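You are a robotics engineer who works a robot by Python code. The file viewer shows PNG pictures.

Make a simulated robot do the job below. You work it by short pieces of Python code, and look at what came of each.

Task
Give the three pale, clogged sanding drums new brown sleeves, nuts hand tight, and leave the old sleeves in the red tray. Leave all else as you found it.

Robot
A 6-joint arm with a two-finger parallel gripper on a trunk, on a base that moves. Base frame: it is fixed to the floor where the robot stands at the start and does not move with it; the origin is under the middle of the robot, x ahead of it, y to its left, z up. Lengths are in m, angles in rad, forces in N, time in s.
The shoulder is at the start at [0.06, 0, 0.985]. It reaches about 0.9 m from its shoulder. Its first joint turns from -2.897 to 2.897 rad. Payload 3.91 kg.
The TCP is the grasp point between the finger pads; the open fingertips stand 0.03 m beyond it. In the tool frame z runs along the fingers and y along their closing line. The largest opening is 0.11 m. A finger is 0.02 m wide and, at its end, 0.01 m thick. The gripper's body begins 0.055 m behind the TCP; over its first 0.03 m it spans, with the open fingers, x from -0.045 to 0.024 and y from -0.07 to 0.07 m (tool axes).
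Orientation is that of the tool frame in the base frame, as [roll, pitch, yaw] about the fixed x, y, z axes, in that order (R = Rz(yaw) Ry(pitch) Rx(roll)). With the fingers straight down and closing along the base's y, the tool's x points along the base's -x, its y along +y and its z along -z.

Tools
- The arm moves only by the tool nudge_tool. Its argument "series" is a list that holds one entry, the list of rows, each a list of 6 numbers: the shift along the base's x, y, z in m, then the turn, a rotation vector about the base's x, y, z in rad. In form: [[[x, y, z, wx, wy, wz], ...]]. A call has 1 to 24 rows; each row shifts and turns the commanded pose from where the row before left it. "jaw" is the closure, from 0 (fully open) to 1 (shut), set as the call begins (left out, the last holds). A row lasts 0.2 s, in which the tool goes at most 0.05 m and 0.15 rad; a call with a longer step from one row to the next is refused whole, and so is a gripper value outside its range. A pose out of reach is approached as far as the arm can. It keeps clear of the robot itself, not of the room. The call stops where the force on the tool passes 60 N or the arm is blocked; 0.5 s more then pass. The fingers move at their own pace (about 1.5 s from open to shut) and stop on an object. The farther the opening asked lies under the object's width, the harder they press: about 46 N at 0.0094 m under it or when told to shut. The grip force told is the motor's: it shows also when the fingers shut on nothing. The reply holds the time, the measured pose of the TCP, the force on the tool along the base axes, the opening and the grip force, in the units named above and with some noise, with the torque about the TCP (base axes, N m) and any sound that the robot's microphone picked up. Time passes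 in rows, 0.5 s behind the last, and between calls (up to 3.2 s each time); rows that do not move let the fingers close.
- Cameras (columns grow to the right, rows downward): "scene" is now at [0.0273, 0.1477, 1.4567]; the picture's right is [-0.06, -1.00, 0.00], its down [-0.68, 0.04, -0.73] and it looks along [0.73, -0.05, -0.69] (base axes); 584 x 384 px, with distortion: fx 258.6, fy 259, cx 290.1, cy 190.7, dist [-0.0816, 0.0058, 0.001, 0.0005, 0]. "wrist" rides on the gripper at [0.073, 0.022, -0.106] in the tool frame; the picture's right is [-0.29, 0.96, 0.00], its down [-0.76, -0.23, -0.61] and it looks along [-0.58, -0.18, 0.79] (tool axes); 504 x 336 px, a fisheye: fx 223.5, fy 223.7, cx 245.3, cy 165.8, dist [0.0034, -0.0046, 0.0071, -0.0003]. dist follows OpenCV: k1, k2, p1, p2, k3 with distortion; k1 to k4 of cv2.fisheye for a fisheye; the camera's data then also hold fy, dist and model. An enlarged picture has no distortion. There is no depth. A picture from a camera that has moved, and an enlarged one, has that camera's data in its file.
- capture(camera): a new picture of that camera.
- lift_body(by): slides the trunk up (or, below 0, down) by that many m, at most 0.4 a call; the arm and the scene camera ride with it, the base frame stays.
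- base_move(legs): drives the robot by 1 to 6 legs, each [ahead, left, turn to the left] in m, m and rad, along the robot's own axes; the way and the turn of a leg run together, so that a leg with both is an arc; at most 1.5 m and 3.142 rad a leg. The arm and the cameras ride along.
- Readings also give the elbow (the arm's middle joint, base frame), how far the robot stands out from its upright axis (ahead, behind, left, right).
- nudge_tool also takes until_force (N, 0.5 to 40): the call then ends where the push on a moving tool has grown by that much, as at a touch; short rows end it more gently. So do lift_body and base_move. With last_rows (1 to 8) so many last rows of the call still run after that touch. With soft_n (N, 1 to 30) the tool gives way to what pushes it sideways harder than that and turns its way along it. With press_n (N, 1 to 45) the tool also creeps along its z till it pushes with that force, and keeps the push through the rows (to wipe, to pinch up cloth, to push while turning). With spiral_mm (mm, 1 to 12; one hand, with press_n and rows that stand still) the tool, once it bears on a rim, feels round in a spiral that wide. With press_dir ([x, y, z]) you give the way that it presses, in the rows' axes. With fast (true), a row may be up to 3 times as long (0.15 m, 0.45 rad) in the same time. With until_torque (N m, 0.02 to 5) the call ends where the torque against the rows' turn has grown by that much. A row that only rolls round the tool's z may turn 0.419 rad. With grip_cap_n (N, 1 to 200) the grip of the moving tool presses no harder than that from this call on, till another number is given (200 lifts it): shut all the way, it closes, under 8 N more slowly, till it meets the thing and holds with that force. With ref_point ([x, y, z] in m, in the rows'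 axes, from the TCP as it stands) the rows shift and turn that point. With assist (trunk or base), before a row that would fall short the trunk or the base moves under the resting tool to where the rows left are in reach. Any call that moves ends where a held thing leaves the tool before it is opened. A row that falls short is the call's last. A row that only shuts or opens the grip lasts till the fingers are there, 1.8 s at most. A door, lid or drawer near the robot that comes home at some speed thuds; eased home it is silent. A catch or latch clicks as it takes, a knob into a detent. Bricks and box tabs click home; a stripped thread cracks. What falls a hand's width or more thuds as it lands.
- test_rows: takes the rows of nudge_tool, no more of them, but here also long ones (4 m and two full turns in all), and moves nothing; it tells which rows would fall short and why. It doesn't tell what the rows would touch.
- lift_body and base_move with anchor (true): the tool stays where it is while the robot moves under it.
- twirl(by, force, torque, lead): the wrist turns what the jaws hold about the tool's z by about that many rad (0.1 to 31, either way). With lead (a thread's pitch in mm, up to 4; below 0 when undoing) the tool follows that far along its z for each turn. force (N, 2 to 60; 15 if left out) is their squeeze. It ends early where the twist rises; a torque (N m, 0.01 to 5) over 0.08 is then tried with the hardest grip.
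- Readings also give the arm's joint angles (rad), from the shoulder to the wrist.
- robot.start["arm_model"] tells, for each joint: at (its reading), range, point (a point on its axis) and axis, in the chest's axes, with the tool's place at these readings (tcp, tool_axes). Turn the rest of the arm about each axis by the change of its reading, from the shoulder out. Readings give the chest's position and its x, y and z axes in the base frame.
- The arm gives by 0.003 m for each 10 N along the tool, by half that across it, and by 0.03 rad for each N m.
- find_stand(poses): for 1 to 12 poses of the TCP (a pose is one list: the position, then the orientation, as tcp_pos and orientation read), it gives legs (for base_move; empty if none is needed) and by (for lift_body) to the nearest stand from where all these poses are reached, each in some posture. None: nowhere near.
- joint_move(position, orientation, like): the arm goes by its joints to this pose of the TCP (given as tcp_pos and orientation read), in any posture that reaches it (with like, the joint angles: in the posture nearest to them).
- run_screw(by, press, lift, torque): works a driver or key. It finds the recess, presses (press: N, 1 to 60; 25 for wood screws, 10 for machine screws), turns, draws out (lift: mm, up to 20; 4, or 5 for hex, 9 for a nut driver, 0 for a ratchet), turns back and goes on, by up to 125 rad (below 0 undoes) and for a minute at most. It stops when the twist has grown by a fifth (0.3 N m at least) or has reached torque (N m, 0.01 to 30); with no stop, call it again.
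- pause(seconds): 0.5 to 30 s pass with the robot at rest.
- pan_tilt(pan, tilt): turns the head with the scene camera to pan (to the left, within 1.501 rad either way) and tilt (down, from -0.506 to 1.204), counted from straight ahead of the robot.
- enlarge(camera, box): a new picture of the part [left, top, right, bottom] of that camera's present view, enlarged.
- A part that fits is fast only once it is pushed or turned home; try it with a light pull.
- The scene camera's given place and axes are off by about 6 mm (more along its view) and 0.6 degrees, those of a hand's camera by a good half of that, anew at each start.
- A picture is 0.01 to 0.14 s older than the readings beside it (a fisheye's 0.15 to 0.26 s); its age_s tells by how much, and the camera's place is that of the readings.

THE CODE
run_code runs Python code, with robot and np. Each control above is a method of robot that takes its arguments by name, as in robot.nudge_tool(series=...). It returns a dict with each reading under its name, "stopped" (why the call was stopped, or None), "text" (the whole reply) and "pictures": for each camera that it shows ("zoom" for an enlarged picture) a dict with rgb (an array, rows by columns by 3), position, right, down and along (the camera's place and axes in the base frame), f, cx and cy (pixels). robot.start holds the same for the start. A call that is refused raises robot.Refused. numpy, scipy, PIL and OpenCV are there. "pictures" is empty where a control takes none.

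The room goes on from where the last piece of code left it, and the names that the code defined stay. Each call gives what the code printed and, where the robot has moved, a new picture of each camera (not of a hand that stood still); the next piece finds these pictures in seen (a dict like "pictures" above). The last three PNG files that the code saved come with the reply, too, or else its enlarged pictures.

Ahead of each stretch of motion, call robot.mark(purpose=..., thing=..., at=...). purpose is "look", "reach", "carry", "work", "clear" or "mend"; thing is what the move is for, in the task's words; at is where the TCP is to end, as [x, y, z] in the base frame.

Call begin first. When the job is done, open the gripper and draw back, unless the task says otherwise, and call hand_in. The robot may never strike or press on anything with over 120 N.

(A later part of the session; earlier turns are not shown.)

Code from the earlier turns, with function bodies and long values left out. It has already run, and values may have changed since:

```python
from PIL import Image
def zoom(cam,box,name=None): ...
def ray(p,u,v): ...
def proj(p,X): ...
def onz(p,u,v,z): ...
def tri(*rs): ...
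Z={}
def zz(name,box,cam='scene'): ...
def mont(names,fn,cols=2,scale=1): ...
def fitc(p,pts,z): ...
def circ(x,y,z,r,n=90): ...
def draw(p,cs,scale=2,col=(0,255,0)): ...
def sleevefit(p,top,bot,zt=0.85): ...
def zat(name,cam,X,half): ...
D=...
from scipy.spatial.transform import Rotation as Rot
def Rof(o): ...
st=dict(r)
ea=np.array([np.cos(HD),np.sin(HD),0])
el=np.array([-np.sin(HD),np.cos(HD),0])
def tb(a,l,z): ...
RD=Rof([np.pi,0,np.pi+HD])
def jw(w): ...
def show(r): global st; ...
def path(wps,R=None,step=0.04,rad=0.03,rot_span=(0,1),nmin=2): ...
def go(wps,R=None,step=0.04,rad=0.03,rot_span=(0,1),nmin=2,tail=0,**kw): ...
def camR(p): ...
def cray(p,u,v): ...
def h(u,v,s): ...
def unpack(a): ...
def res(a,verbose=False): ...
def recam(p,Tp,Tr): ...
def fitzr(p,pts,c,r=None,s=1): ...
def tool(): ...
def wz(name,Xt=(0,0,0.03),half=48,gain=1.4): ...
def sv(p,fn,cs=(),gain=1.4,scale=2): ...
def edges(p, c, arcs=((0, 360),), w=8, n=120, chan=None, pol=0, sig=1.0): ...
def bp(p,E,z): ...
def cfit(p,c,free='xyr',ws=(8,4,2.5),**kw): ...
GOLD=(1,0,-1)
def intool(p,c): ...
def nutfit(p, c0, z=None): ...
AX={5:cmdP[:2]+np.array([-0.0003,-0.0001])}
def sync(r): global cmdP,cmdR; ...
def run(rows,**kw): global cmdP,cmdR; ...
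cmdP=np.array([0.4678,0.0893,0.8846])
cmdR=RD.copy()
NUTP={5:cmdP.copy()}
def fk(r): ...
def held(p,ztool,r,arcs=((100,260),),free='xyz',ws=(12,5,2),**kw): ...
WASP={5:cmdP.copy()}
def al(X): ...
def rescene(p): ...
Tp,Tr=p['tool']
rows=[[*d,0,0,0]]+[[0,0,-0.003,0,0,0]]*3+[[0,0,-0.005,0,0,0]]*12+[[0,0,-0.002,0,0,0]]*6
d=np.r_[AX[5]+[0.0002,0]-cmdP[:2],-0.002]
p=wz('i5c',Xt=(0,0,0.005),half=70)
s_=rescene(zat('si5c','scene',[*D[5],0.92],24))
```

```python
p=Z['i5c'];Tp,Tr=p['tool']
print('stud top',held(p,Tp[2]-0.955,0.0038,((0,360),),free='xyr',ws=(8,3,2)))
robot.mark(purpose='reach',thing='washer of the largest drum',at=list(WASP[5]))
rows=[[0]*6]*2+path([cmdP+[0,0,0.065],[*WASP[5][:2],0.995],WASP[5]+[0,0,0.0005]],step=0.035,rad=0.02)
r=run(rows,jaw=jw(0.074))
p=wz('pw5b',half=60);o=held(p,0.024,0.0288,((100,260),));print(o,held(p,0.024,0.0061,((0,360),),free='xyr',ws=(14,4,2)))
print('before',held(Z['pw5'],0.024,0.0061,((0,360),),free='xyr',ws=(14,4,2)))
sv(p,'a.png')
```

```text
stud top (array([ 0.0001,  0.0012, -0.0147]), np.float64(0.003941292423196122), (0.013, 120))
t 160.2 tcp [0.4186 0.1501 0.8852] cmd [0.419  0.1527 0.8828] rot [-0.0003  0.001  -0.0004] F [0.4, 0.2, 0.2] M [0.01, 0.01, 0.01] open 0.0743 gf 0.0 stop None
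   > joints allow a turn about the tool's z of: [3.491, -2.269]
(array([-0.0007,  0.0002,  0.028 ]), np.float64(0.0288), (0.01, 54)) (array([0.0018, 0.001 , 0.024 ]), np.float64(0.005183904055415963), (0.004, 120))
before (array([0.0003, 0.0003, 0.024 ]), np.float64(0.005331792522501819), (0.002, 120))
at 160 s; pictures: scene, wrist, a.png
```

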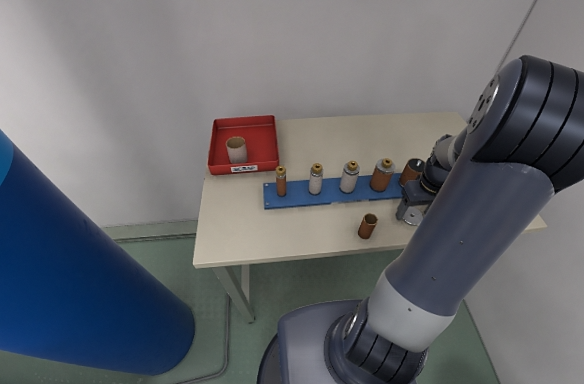

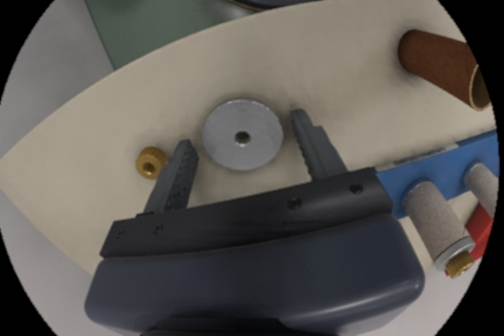

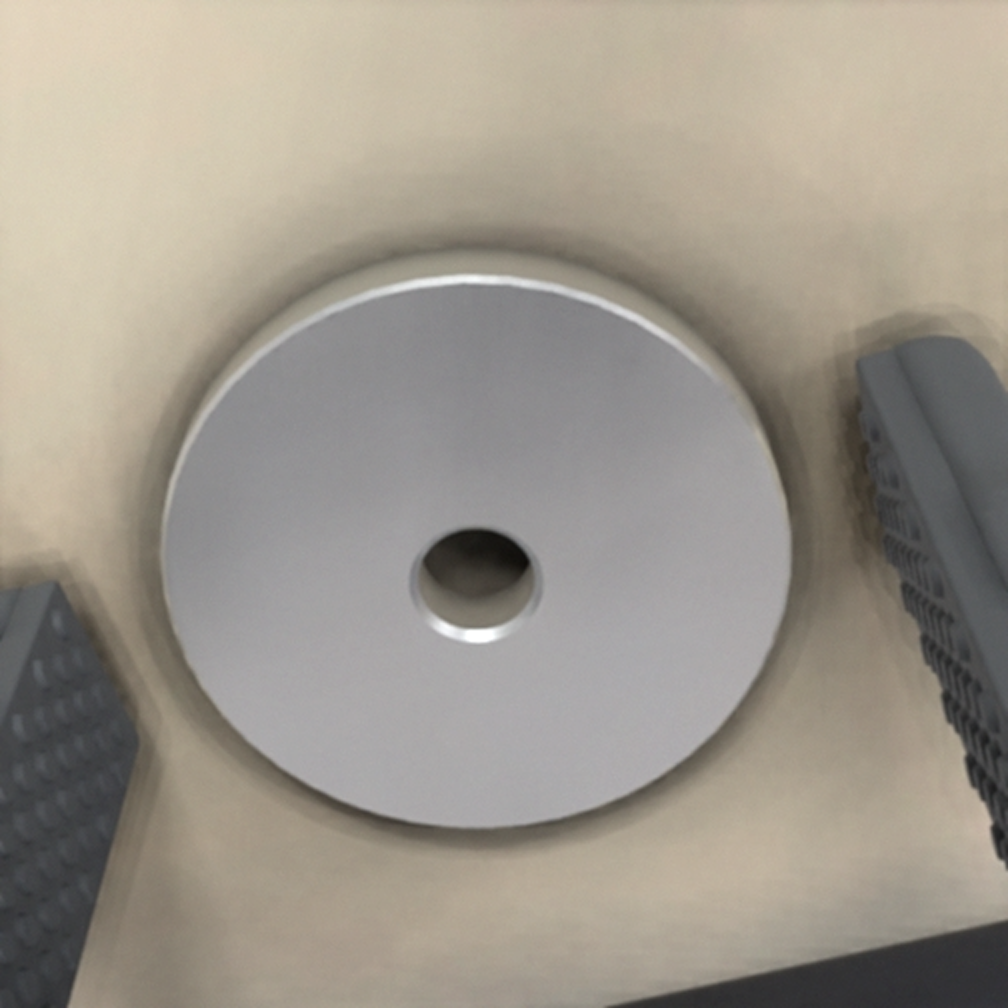

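```python
cmdP=cmdP+np.array([0,-0.001,0.003])   # my own count of the aim had drifted; set it by the readings and the picture
d=cmdR@np.array([-0.0007,0.0002,0.0033])
r=run([[*d,0,0,0]]+[[0]*6]*4,jaw=1.0,grip_cap_n=20)
p=wz('pw5c',half=60);o=held(p,0.024,0.0288,((115,215),));print(o,held(p,o[0][2],0.0053,((0,360),),free='xyr',ws=(10,4,2)))
robot.mark(purpose='carry',thing='washer of the largest drum, onto its stud',at=[*AX[5],0.972])
rows=path([cmdP+[0,0,0.122],[*AX[5],1.004],[*AX[5],0.991]],step=0.035,rad=0.03)
r=run(rows+[[0]*6])
p=wz('iw5',half=60);sv(p,'a.png')
s_=rescene(zat('siw5','scene',[*D[5],0.95],22));sv(s_,'b.png',gain=1.5)
```

```text
t 161.5 tcp [0.4187 0.1516 0.8823] cmd [0.4194 0.1523 0.8825] rot [-0.0019 -0.0002 -0.0004] F [-0.1, 0.1, 1.0] M [0.01, 0.01, -0.02] open 0.0582 gf 17.7 stop None
   > mean force: [0.1, 0.21, 0.17]
   > joints allow a turn about the tool's z of: [3.491, -2.269]
(array([0.001 , 0.0003, 0.0229]), np.float64(0.0288), (0.005, 34)) (array([0.001 , 0.0004, 0.0229]), np.float64(0.005316301144399221), (0.004, 120))
t 163.7 tcp [0.5237 0.1976 0.9892] cmd [0.5234 0.1966 0.991 ] rot [-0.0019 -0.0002 -0.0004] F [0.6, -0.4, -1.2] M [0.02, -0.02, 0.03] open 0.058 gf 16.8 stop None
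   > joints allow a turn about the tool's z of: [3.491, -2.443]
at 164 s; pictures: scene, wrist, a.png, b.png
```

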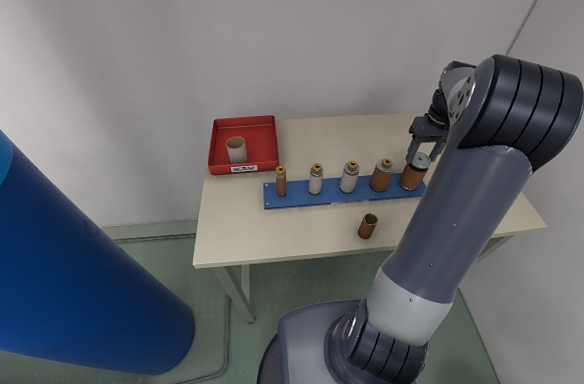

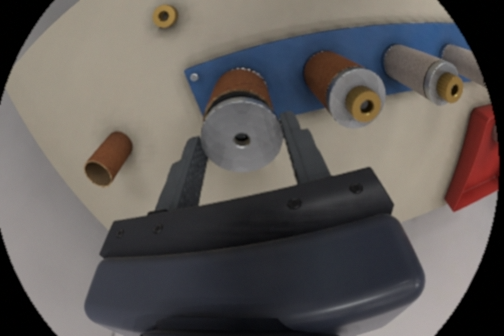

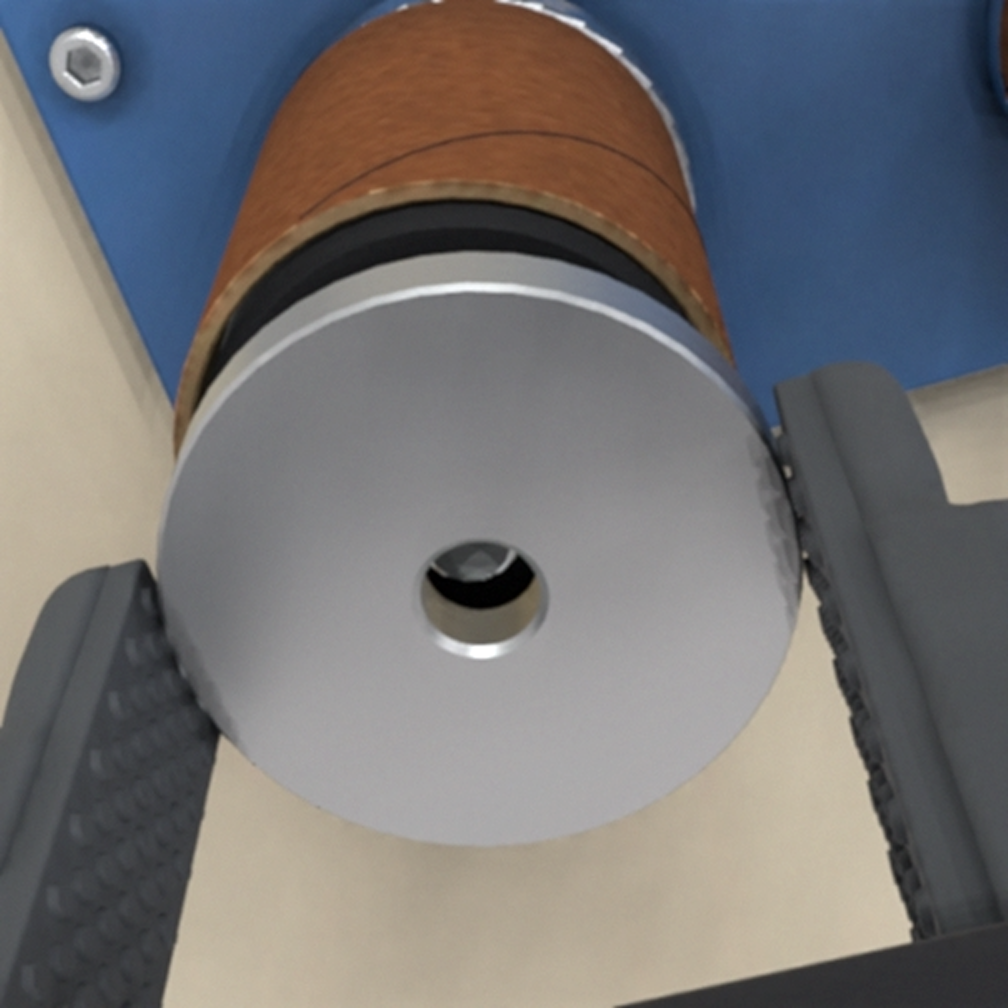

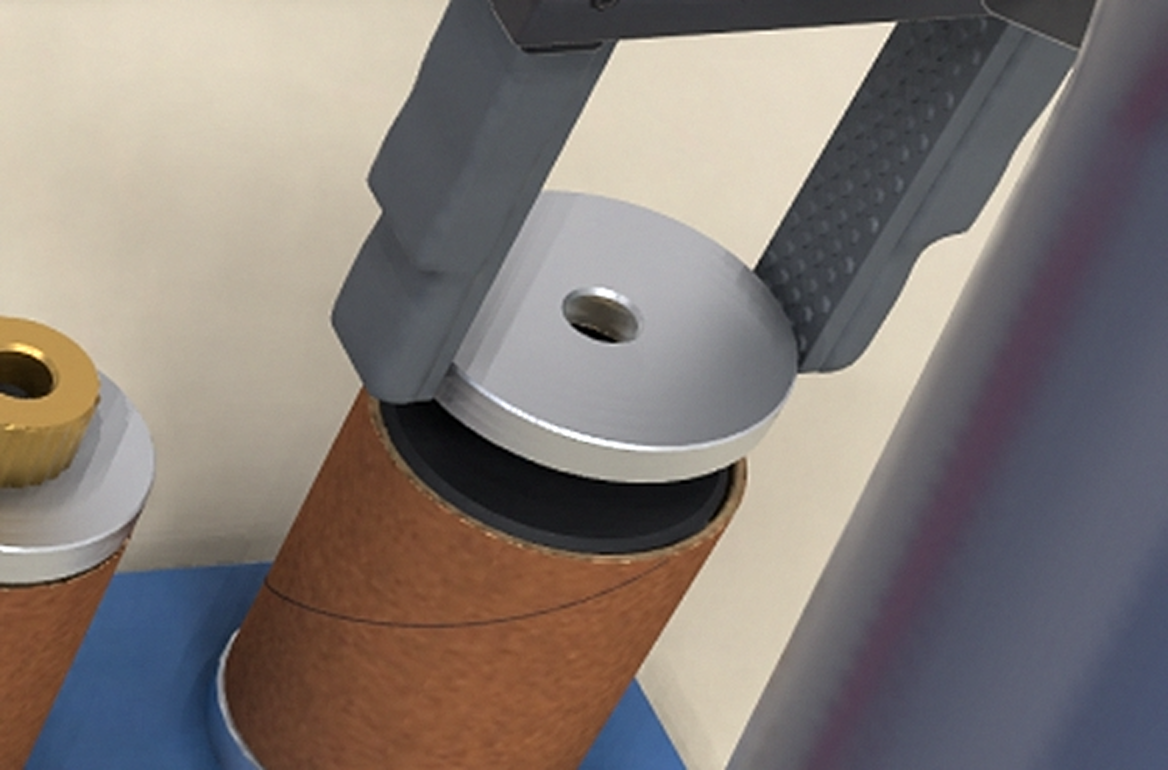

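```python
p=Z['s5'];Tp,Tr=p['tool']
c=cfit(p,[*(Tp+Tr@[0.0008,0.0006,0])[:2],0.954,0.0039],free='zr',ws=(8,3,2));print('stud with xy fixed',c,intool(p,c[0]))
def rimxyz(p,ztool,r,arcs=((-80,50),)):
    return held(p,ztool,r,arcs,free='xyz',ws=(12,5,2),pol=1)
for n,zt in(('w5l',0.055),('iw5',0.052)):
    p=Z[n];o=rimxyz(p,zt,0.0272);o2=held(p,zt,0.0272,((-80,50),),free='xy',ws=(12,5,2),pol=1);print(n,'sleeve rim',o,o2)
    print('  hole',held(p,0.023,0.0053,((0,360),),free='xy',ws=(8,4,2)))
    print('  stud',held(p,zt-0.0165,0.0039,((125,205),),free='xy',ws=(10,4,2),pol=-1))
p=wz('iw5z',Xt=(0,0,0.025),half=14);sv(p,'a.png',gain=2)
```

```text
stud with xy fixed (array([0.5234, 0.1966, 0.9542, 0.0039]), 0.048, 120) [ 0.0008  0.0006 -0.0162]
w5l sleeve rim (array([0.0008, 0.0005, 0.049 ]), np.float64(0.0272), (0.016, 41)) (array([-0.0009, -0.0007,  0.055 ]), np.float64(0.0272), (0.104, 40))
  hole (array([0.001 , 0.0005, 0.023 ]), np.float64(0.0053), (0.041, 120))
  stud (array([0.0003, 0.0028, 0.0385]), np.float64(0.0039), (0.054, 15))
iw5 sleeve rim (array([ 0.0015, -0.0016,  0.048 ]), np.float64(0.0272), (0.036, 41)) (array([ 0.0004, -0.0024,  0.052 ]), np.float64(0.0272), (0.087, 42))
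  hole (array([0.001 , 0.0003, 0.023 ]), np.float64(0.0053), (0.045, 120))
  stud (array([-0.0007, -0.0007,  0.0355]), np.float64(0.0039), (0.006, 27))
at 164 s; pictures: a.png
```

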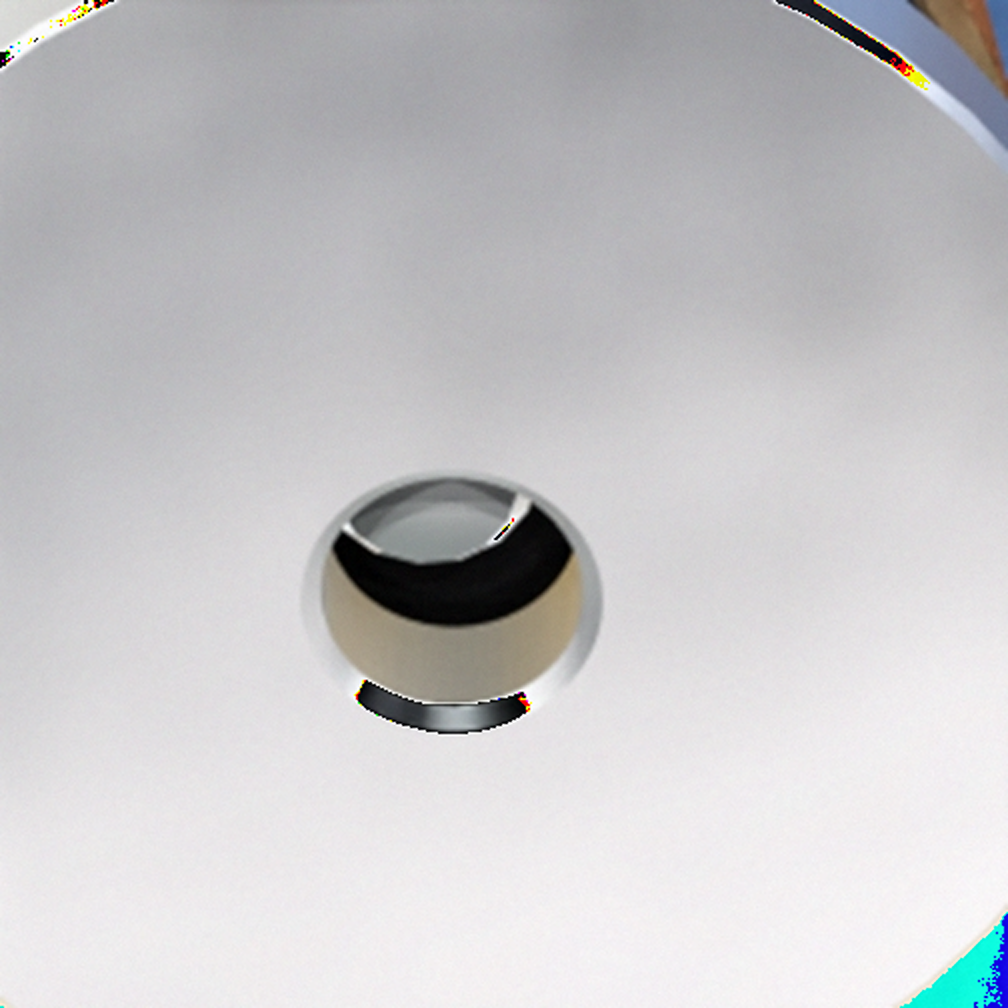

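```python
def sv(p,fn,cs=(),gain=1.4,scale=2):
    o=dict(p);o['rgb']=np.clip(p['rgb'].astype(float)*gain,0,255).astype(np.uint8)
    Image.fromarray(draw(o,cs,scale)).save(fn)
d=cmdR@np.array([0,-0.0006,0.001])
r=run([[*d,0,0,0]]+[[0,0,-0.0025,0,0,0]]*10,until_force=4)
p=wz('iw5b',half=60);sv(p,'a.png')
s_=rescene(zat('siw5b','scene',[*D[5],0.95],22));sv(s_,'b.png',gain=1.5)
```

```text
t 166.2 tcp [0.5242 0.1966 0.9746] cmd [0.5238 0.1961 0.9746] rot [-0.0057  0.0032 -0.0004] F [-1.0, -1.6, -0.2] M [-0.04, 0.04, -0.01] open 0.058 gf 16.8 stop stopped in row 10: the force on the tool changed by as much as was asked; the commanded pose now lies on the row's line, as far along as the tool got
   > joints allow a turn about the tool's z of: [3.491, -2.443]
   > stopped in row 10: the force on the tool changed by as much as was asked; the commanded pose now lies on the row's line, as far along as the tool got
at 166 s; pictures: scene, wrist, a.png, b.png
```

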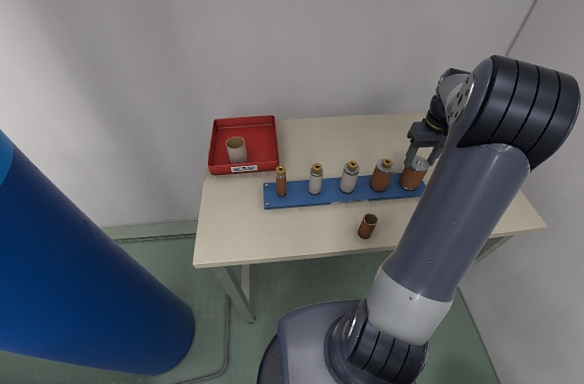

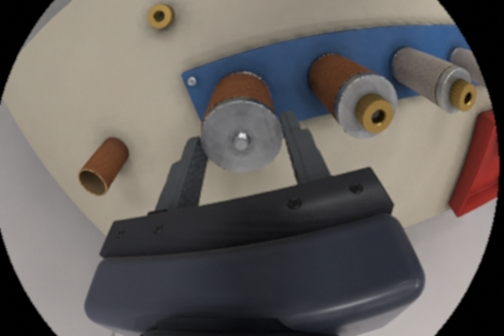

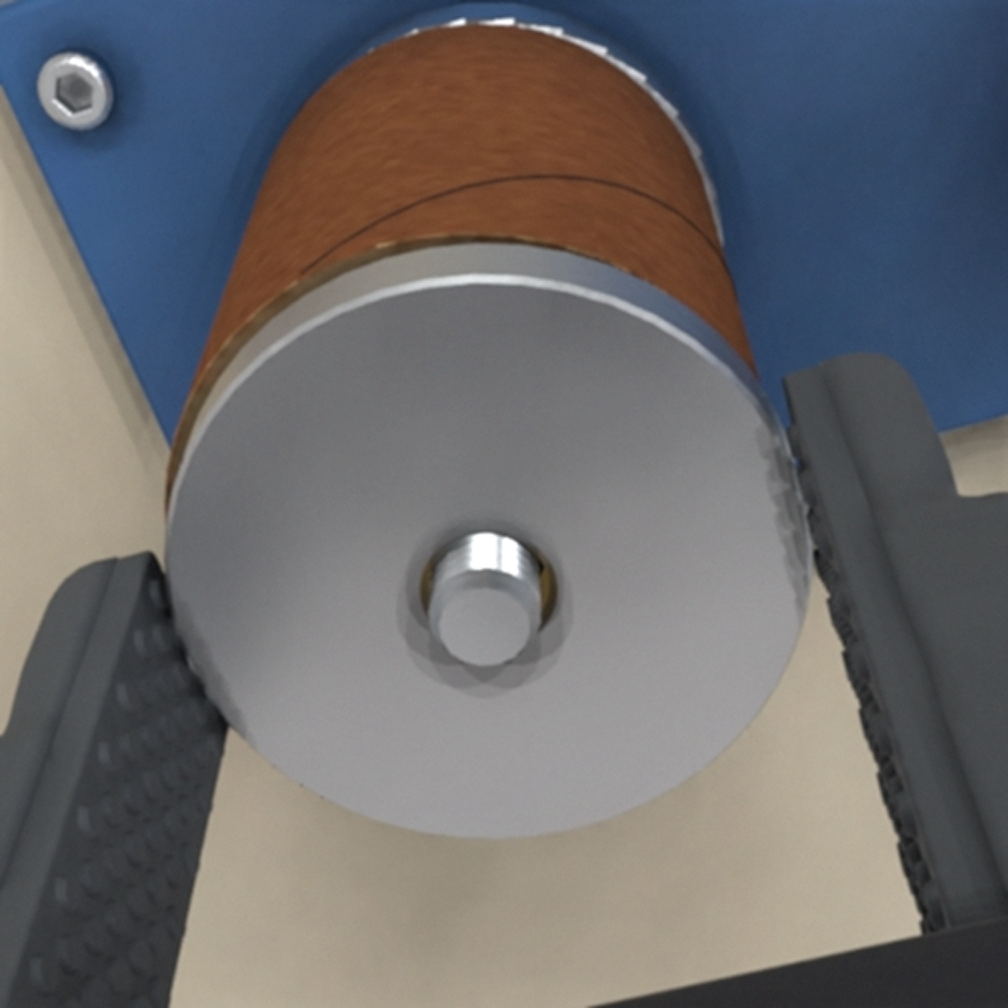

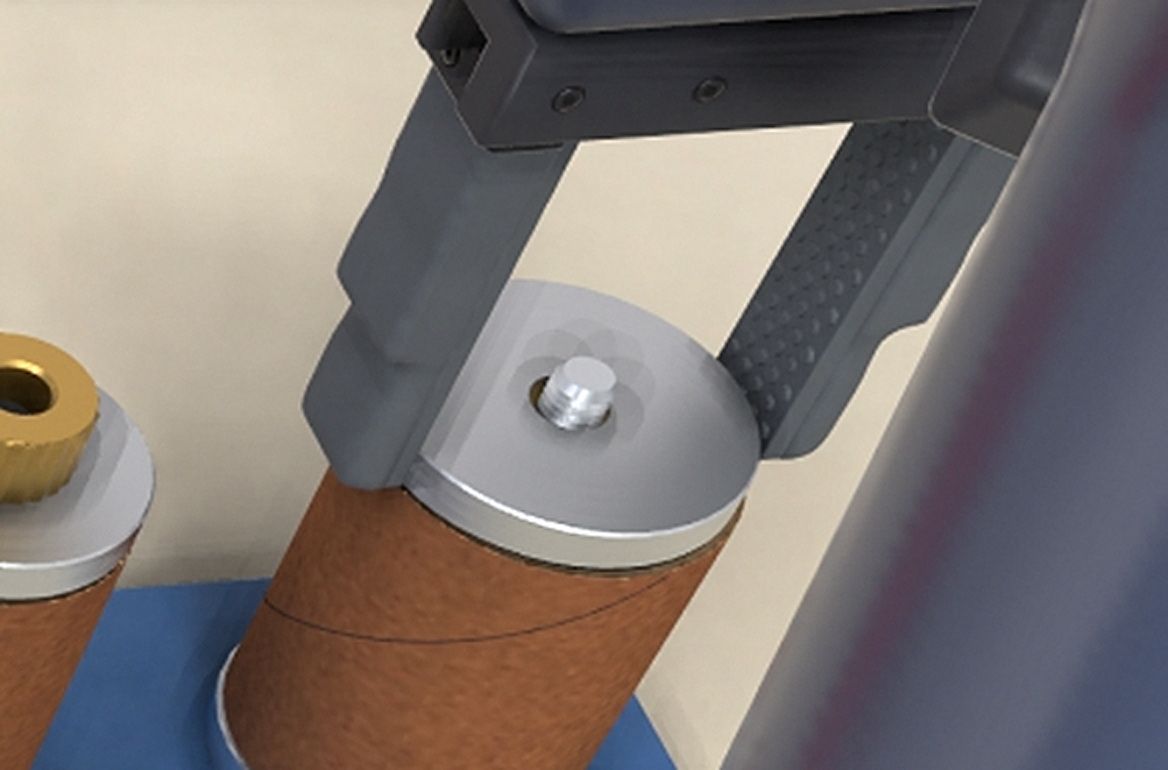

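```python
robot.mark(purpose='reach',thing='nut of the largest drum',at=list(NUTP[5]))
r=run([[0]*6]+path([cmdP+[0,0,0.028]],step=0.02),jaw=jw(0.07))
r=run(path([[*NUTP[5][:2],0.995],NUTP[5]+[0,0,0.001]],step=0.035,rad=0.03),jaw=jw(0.042))
def nutin(p,z0=0.021,rot=0):
    o=held(p,z0,0.0124,((95+rot,265+rot),),free='xyz',chan=GOLD,pol=-1,ws=(25,10,5,3))
    b=held2(p,o[0],0.0055,free='xyr',ws=(5,3,2))
    return o,b
def held2(p,c,r,arcs=((0,360),),free='xy',ws=(8,4,2),**kw):
    Tp,Tr=p['tool'];c=cfit(p,[*(Tp+Tr@np.array(c)),r],free=free,arcs=arcs,ws=ws,**kw);return intool(p,c[0]),c[0][3],c[1:]
p=wz('pn5b');o=nutin(p);print(o);Tp,Tr=tool();sv(p,'a.png',[(*(Tp+Tr@o[0][0]),0.0124)])
```

```text
t 167.4 tcp [0.5241 0.197  1.0027] cmd [0.5238 0.1961 1.0026] rot [-0.0051  0.0024 -0.0004] F [0.1, -0.4, 0.1] M [0.01, -0.01, 0.04] open 0.0701 gf 0.0 stop None
   > joints allow a turn about the tool's z of: [3.491, -2.443]
t 169.6 tcp [0.4698 0.0887 0.8857] cmd [0.4678 0.0893 0.8856] rot [-0.0048  0.0052  0.0026] F [-0.4, -0.1, 0.3] M [-0.02, 0.05, -0.02] open 0.0423 gf 0.1 stop None
   > joints allow a turn about the tool's z of: [3.665, -2.094]
((array([0.0004, 0.001 , 0.0225]), np.float64(0.0124), (0.05, 57)), (array([0.0007, 0.0011, 0.0225]), np.float64(0.005342155282604267), (0.005, 120)))
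at 170 s; pictures: scene, wrist, a.png
```

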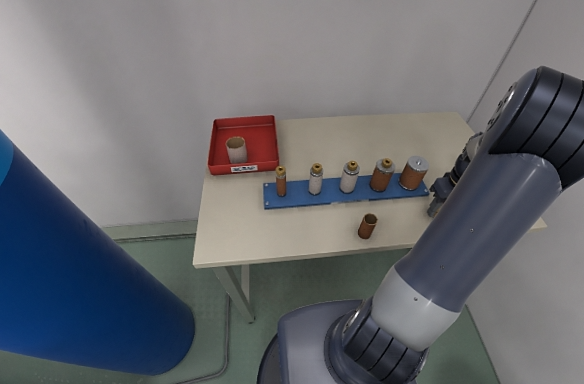

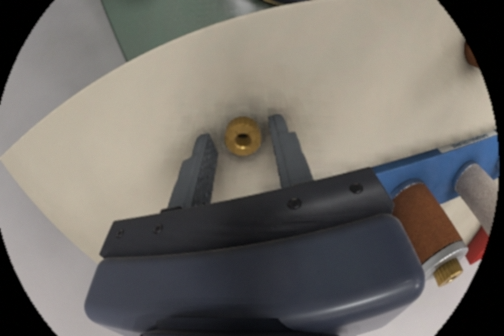

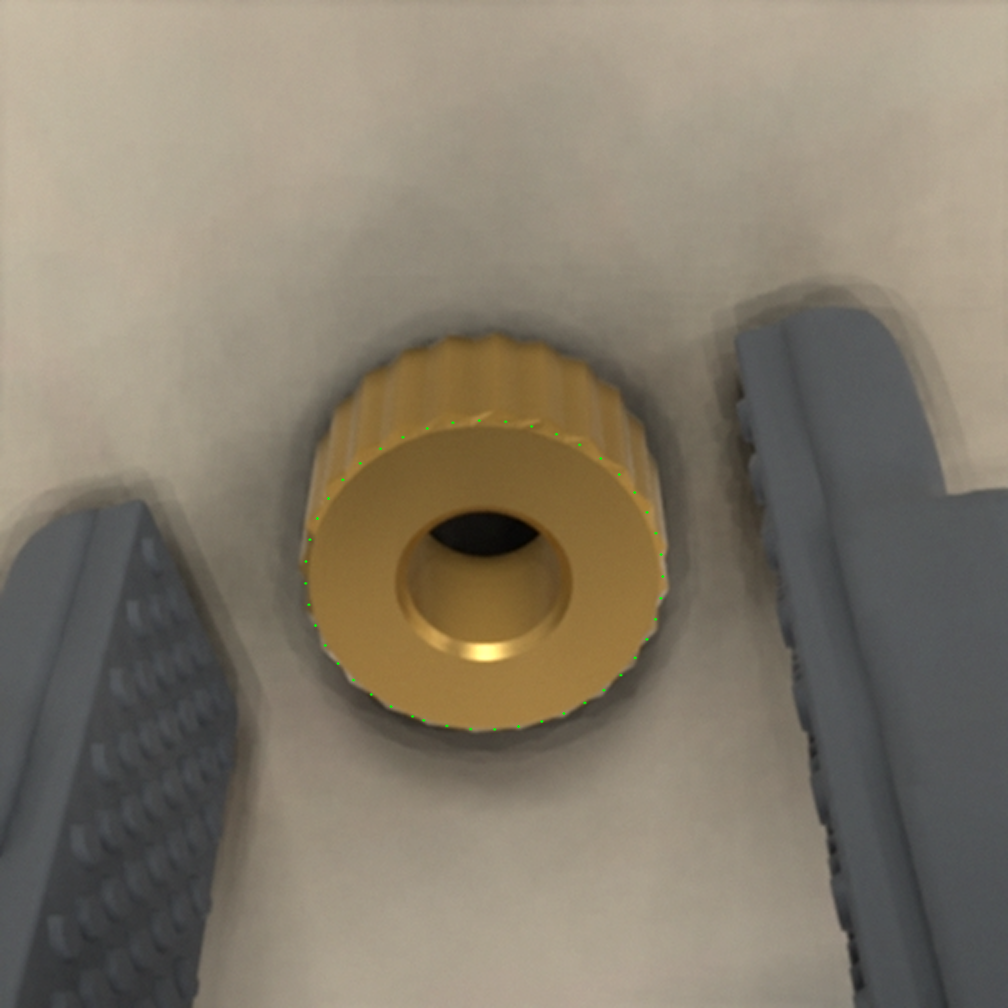

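```python
ref=nutin(Z['g5a']);print('on-axis reference',ref)
tgt=ref[0][0]
d=cmdR@np.array([o[0][0][0]-tgt[0],o[0][0][1]-tgt[1],0.001]);print(d)
r=run([[*d,0,0,0]]+[[0]*6]*4,jaw=1.0,grip_cap_n=25)
p=wz('pn5c');o=nutin(p);print(o)
def Ryaw(a): return Rot.from_rotvec([0,0,a]).as_matrix()@RD
robot.mark(purpose='carry',thing='nut of the largest drum, onto its stud',at=[*AX[5],0.988])
rows=path([cmdP+[0,0,0.125],[*AX[5],1.008],[*AX[5],0.994]],R=Ryaw(2.2),step=0.03,rad=0.03,rot_span=(0.15,0.97))
print(len(rows),robot.test_rows(series=[rows[:24]])['text'])
r=run(rows+[[0]*6])
p=wz('in5',half=56);sv(p,'a.png')
s_=rescene(zat('sin5','scene',[*D[5],0.96],22));sv(s_,'b.png',gain=1.5)
```

```text
on-axis reference ((array([-0.0025, -0.0009,  0.0248]), np.float64(0.0124), (0.045, 57)), (array([-0.0017, -0.0006,  0.0248]), np.float64(0.005616084791968823), (0.046, 120)))
[-0.0035 -0.0003 -0.001 ]
t 170.9 tcp [0.4653 0.088  0.8838] cmd [0.4643 0.089  0.8846] rot [-0.0033 -0.      0.0036] F [-0.1, 0.1, 1.2] M [0.02, -0.01, 0.01] open 0.025 gf 21.5 stop None
   > mean force: [-0.14, -0.16, 0.62]
   > joints allow a turn about the tool's z of: [3.665, -2.094]
((array([-0.0063, -0.0015,  0.0279]), np.float64(0.0124), (0.055, 57)), (array([-0.0054, -0.0012,  0.0279]), np.float64(0.0055821462081345145), (0.018, 120)))
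21 every row is in reach
t 175.4 tcp [0.5243 0.1965 0.9935] cmd [0.5234 0.1966 0.994 ] rot [-0.0018  0.0029  2.2036] F [-0.5, -0.6, -1.0] M [0.01, 0.0, -0.01] open 0.025 gf 21.6 stop None
   > joints allow a turn about the tool's z of: [5.585, -0.175]
at 175 s; pictures: scene, wrist, a.png, b.png
```

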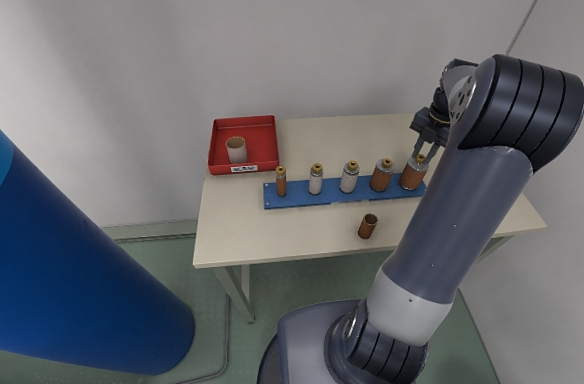

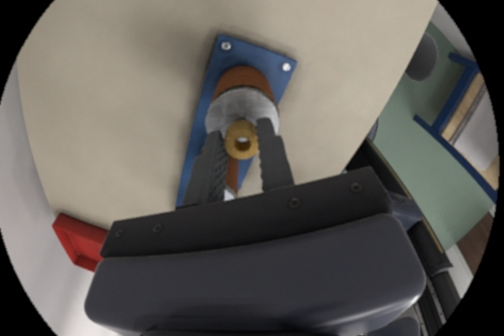

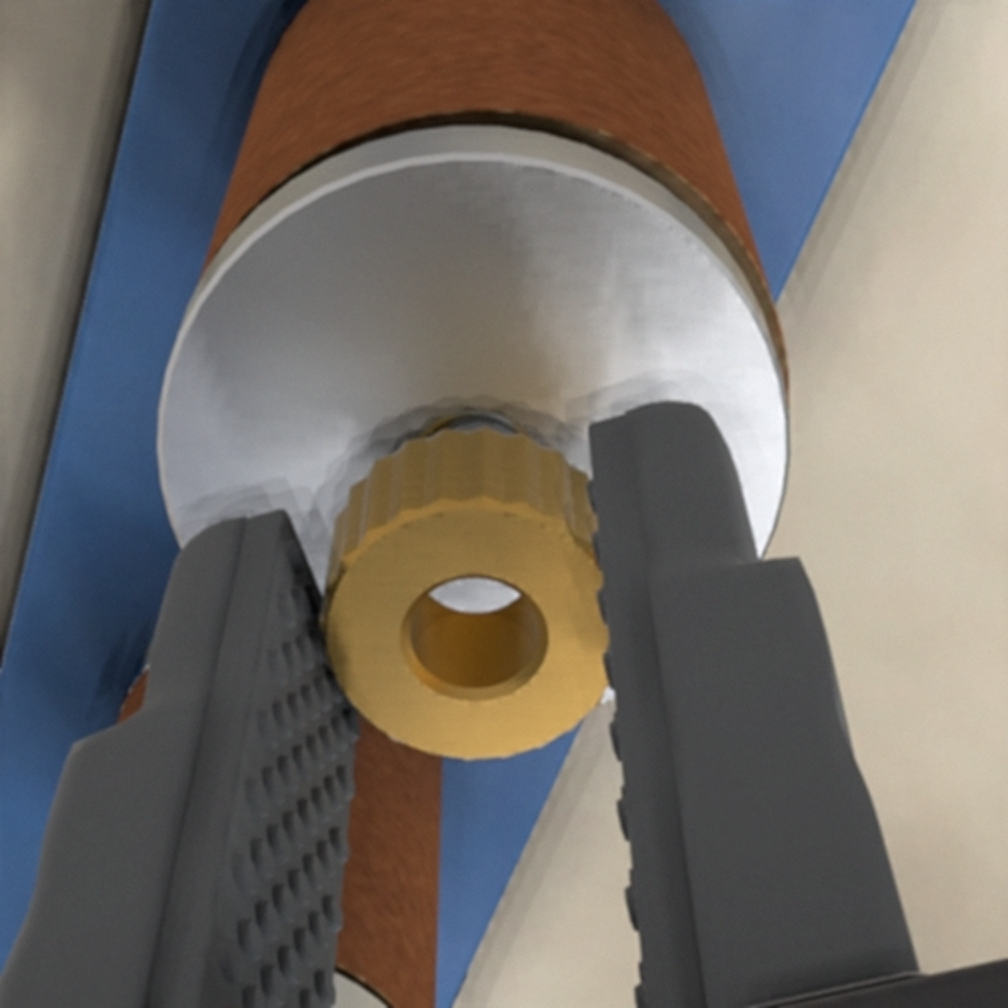

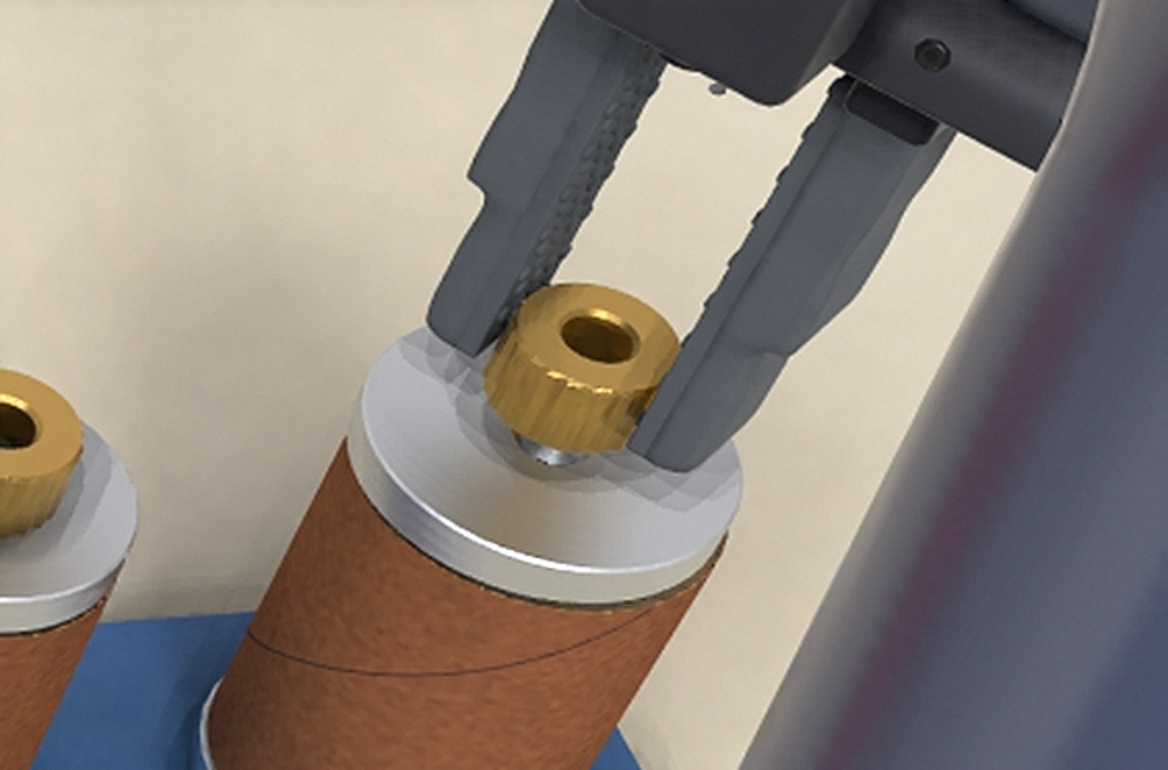

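```python
def bore(p,z,c=(0,0),ws=(22,10,4,2)):
    return held2(p,[*c,z],0.0055,free='xyr',ws=ws)
for n,z in(('g5a',0.021),('g5b',0.021),('pn5',0.021),('pn5b',0.0225),('pn5c',0.0215),('in5',0.0215)):
    print(n,bore(Z[n],z,(-0.002,0) if n in('pn5c','in5') else (0,0),ws=(12,5,3,2)))
p=Z['in5'];Tp,Tr=p['tool'];rot=126
def arcs_for(p,lst):
    # arcs given from the tool's x (toward the camera) -> table angles
    x=p['tool'][1][:,0];a=np.degrees(np.arctan2(x@el,-x@ea));return tuple((a0+a,a1+a) for a0,a1 in lst)
print(arcs_for(p,[(0,0)]))
w=held(p,0.045,0.0288,arcs_for(p,[(-75,90)]),free='xyz',ws=(10,4,2));print('washer',w)
for n in('g5b','t5','t5b'):
    pp=Z[n];print(n,held(pp,{'g5b':0.034,'t5':0.038,'t5b':0.044}[n],0.0288,arcs_for(pp,[(-75,90)]),free='xyz',ws=(10,4,2)))
sv(p,'a.png',[(*(Tp+Tr@w[0]),0.0288),(*(Tp+Tr@w[0]),0.0061)])
```

```text
g5a (array([0.0005, 0.0001, 0.021 ]), np.float64(0.0054752458363439725), (0.067, 120))
g5b (array([0.0003, 0.0003, 0.021 ]), np.float64(0.005506185909345941), (0.078, 120))
pn5 (array([0.0008, 0.0003, 0.021 ]), np.float64(0.005344146589367103), (0.038, 120))
pn5b (array([0.0007, 0.0011, 0.0225]), np.float64(0.005342840209555138), (0.004, 120))
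pn5c (array([-0.0017,  0.    ,  0.0215]), np.float64(0.005326953818579127), (0.007, 120))
in5 (array([-0.0017,  0.    ,  0.0215]), np.float64(0.005339102880036218), (0.046, 120))
((np.float64(-126.05071492878109), np.float64(-126.05071492878109)),)
washer (array([0.001 , 0.0006, 0.0441]), np.float64(0.0288), (0.074, 55))
g5b (array([0.0005, 0.    , 0.0333]), np.float64(0.0288), (0.067, 55))
t5 (array([0.0015, 0.0008, 0.0335]), np.float64(0.0288), (0.088, 55))
t5b (array([ 0.    , -0.0004,  0.0441]), np.float64(0.0288), (0.057, 55))
at 175 s; pictures: a.png
```

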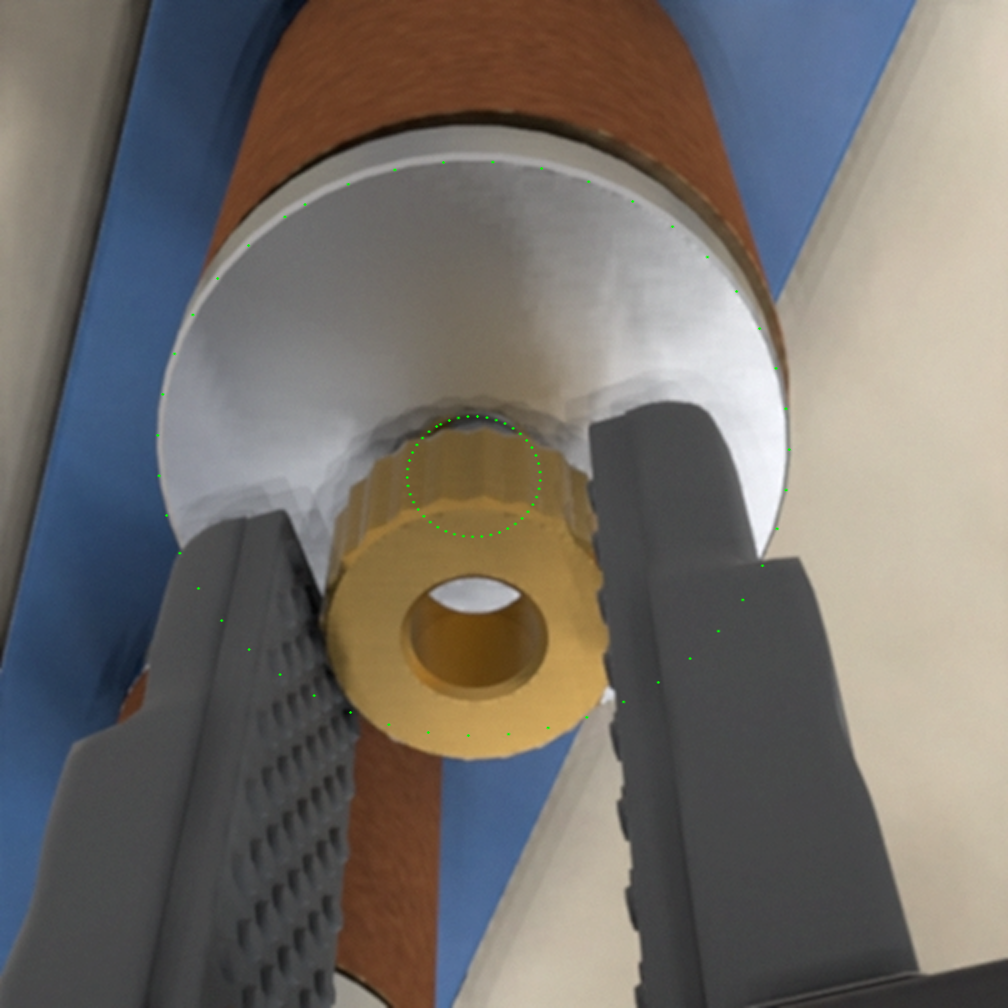

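```python
AXT=np.array([0.0004,0.0002])   # the roll axis in the calibrated hand picture
d=cmdR@np.array([0.0027,0.0008,0.0005])
r=run([[*d,0,0,0]]+[[0]*6]+[[0,0,-0.001,0,0,0]]*8,until_force=3)
p=wz('in5b',half=56)
print('nut',bore(p,0.0215,(-0.002,0),ws=(12,5,3,2)))
w=held(p,0.040,0.0288,arcs_for(p,[(-75,90)]),free='xyz',ws=(14,4,2));print('washer',w)
sv(p,'a.png')
s_=rescene(zat('sin5b','scene',[*D[5],0.96],22));sv(s_,'b.png',gain=1.5)
```

```text
t 177.1 tcp [0.5264 0.1948 0.9901] cmd [0.5258 0.1951 0.9901] rot [-0.0018  0.0029  2.2026] F [-0.3, -1.6, -2.0] M [-0.05, -0.03, 0.03] open 0.025 gf 21.5 stop stopped in row 6: the force on the tool changed by as much as was asked; the commanded pose now lies on the row's line, as far along as the tool got
   > joints allow a turn about the tool's z of: [5.585, -0.175]
   > stopped in row 6: the force on the tool changed by as much as was asked; the commanded pose now lies on the row's line, as far along as the tool got
nut (array([-0.0019,  0.0003,  0.0215]), np.float64(0.005504256018328448), (0.104, 120))
washer (array([-0.0011, -0.0003,  0.0456]), np.float64(0.0288), (0.039, 55))
at 177 s; pictures: scene, wrist, a.png, b.png
```

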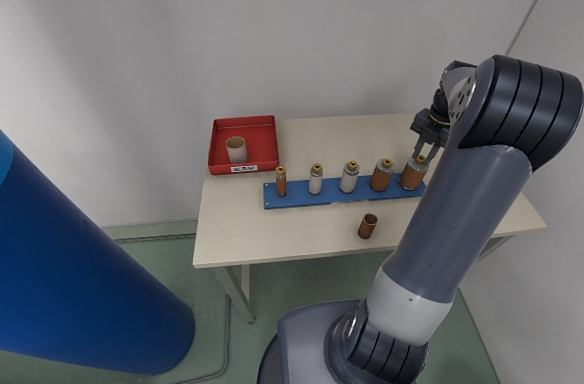

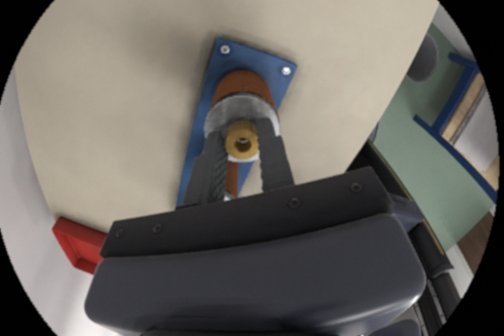

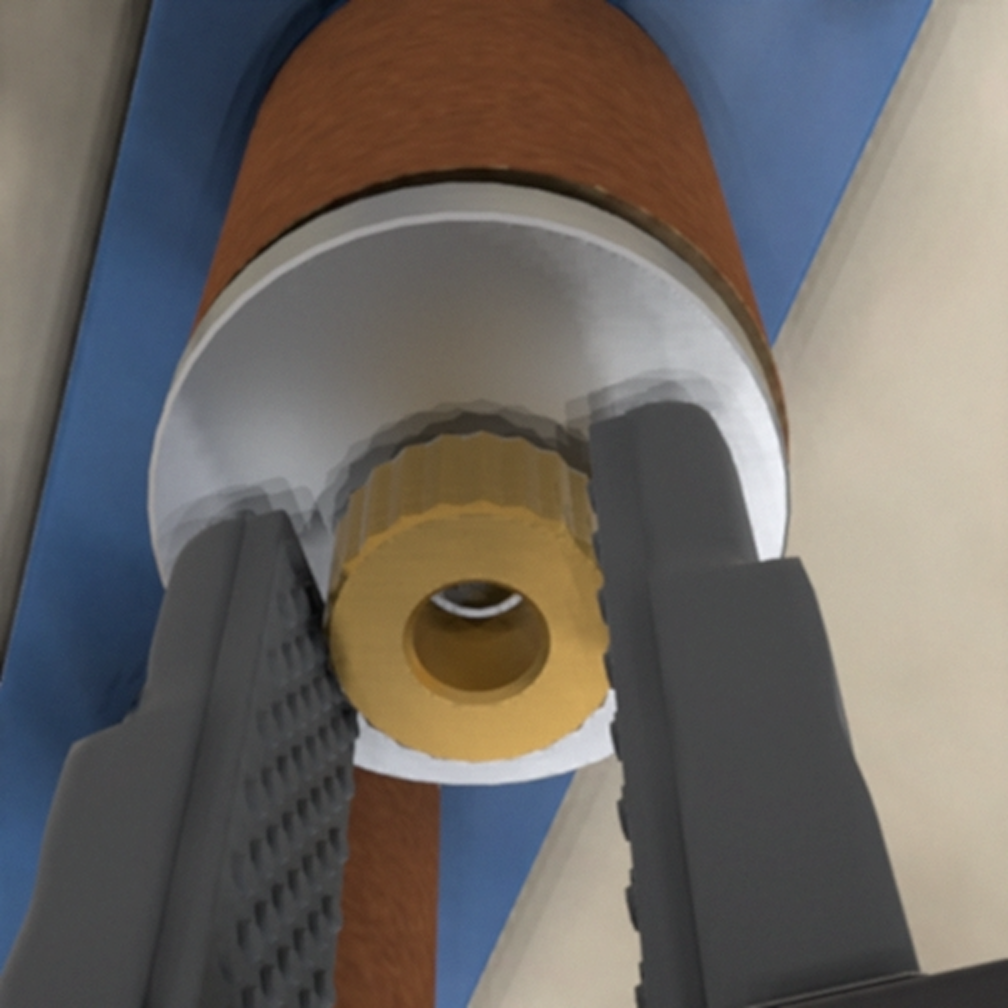

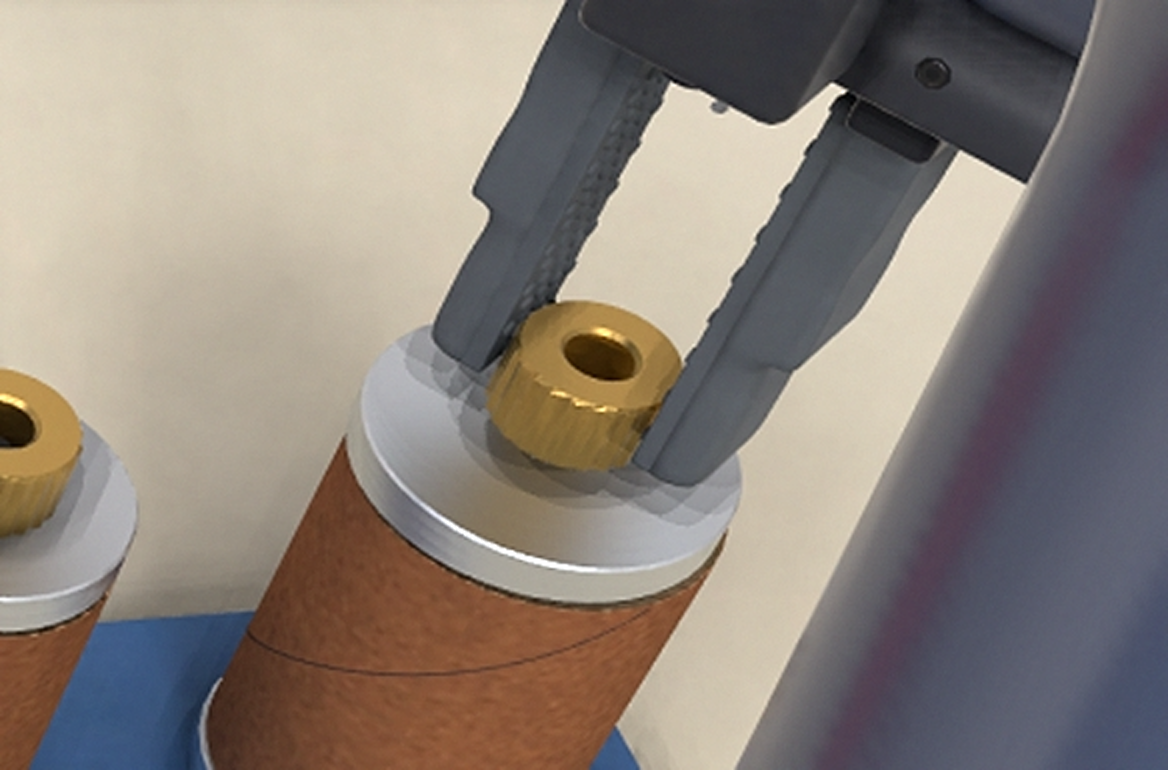

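```python
robot.mark(purpose='work',thing='nut of the largest drum (screw on)',at=[*AX[5],0.983])
def yaw(): return float(Rot.from_matrix(cmdR@RD.T).as_rotvec()[2])
z0=st['tcp_pos'][2]
rp=cmdR@np.array([-0.0022,0,0])
c_axis=cmdP+rp;R0=cmdR.copy()
try:
    r=robot.nudge_tool(series=[[[0,0,0,0,0,-0.3]]*18],press_n=3,until_torque=0.15,ref_point=list(map(float,rp)))
    sync(r)
except robot.Refused as e: print('refused',e)
p=wz('in5c',half=56);sv(p,'a.png')
s_=rescene(zat('sin5c','scene',[*D[5],0.96],22));sv(s_,'b.png',gain=1.5)
```

```text
t 181.1 tcp [0.5258 0.1975 0.989 ] cmd [0.5258 0.1975 0.989 ] rot [-0.0052 -0.0007  3.0816] F [-0.2, -1.9, 0.9] M [0.0, -0.03, 0.04] open 0.025 gf 21.5 stop None
   > joints allow a turn about the tool's z of: [0.349, -5.585]
at 181 s; pictures: scene, wrist, a.png, b.png
```

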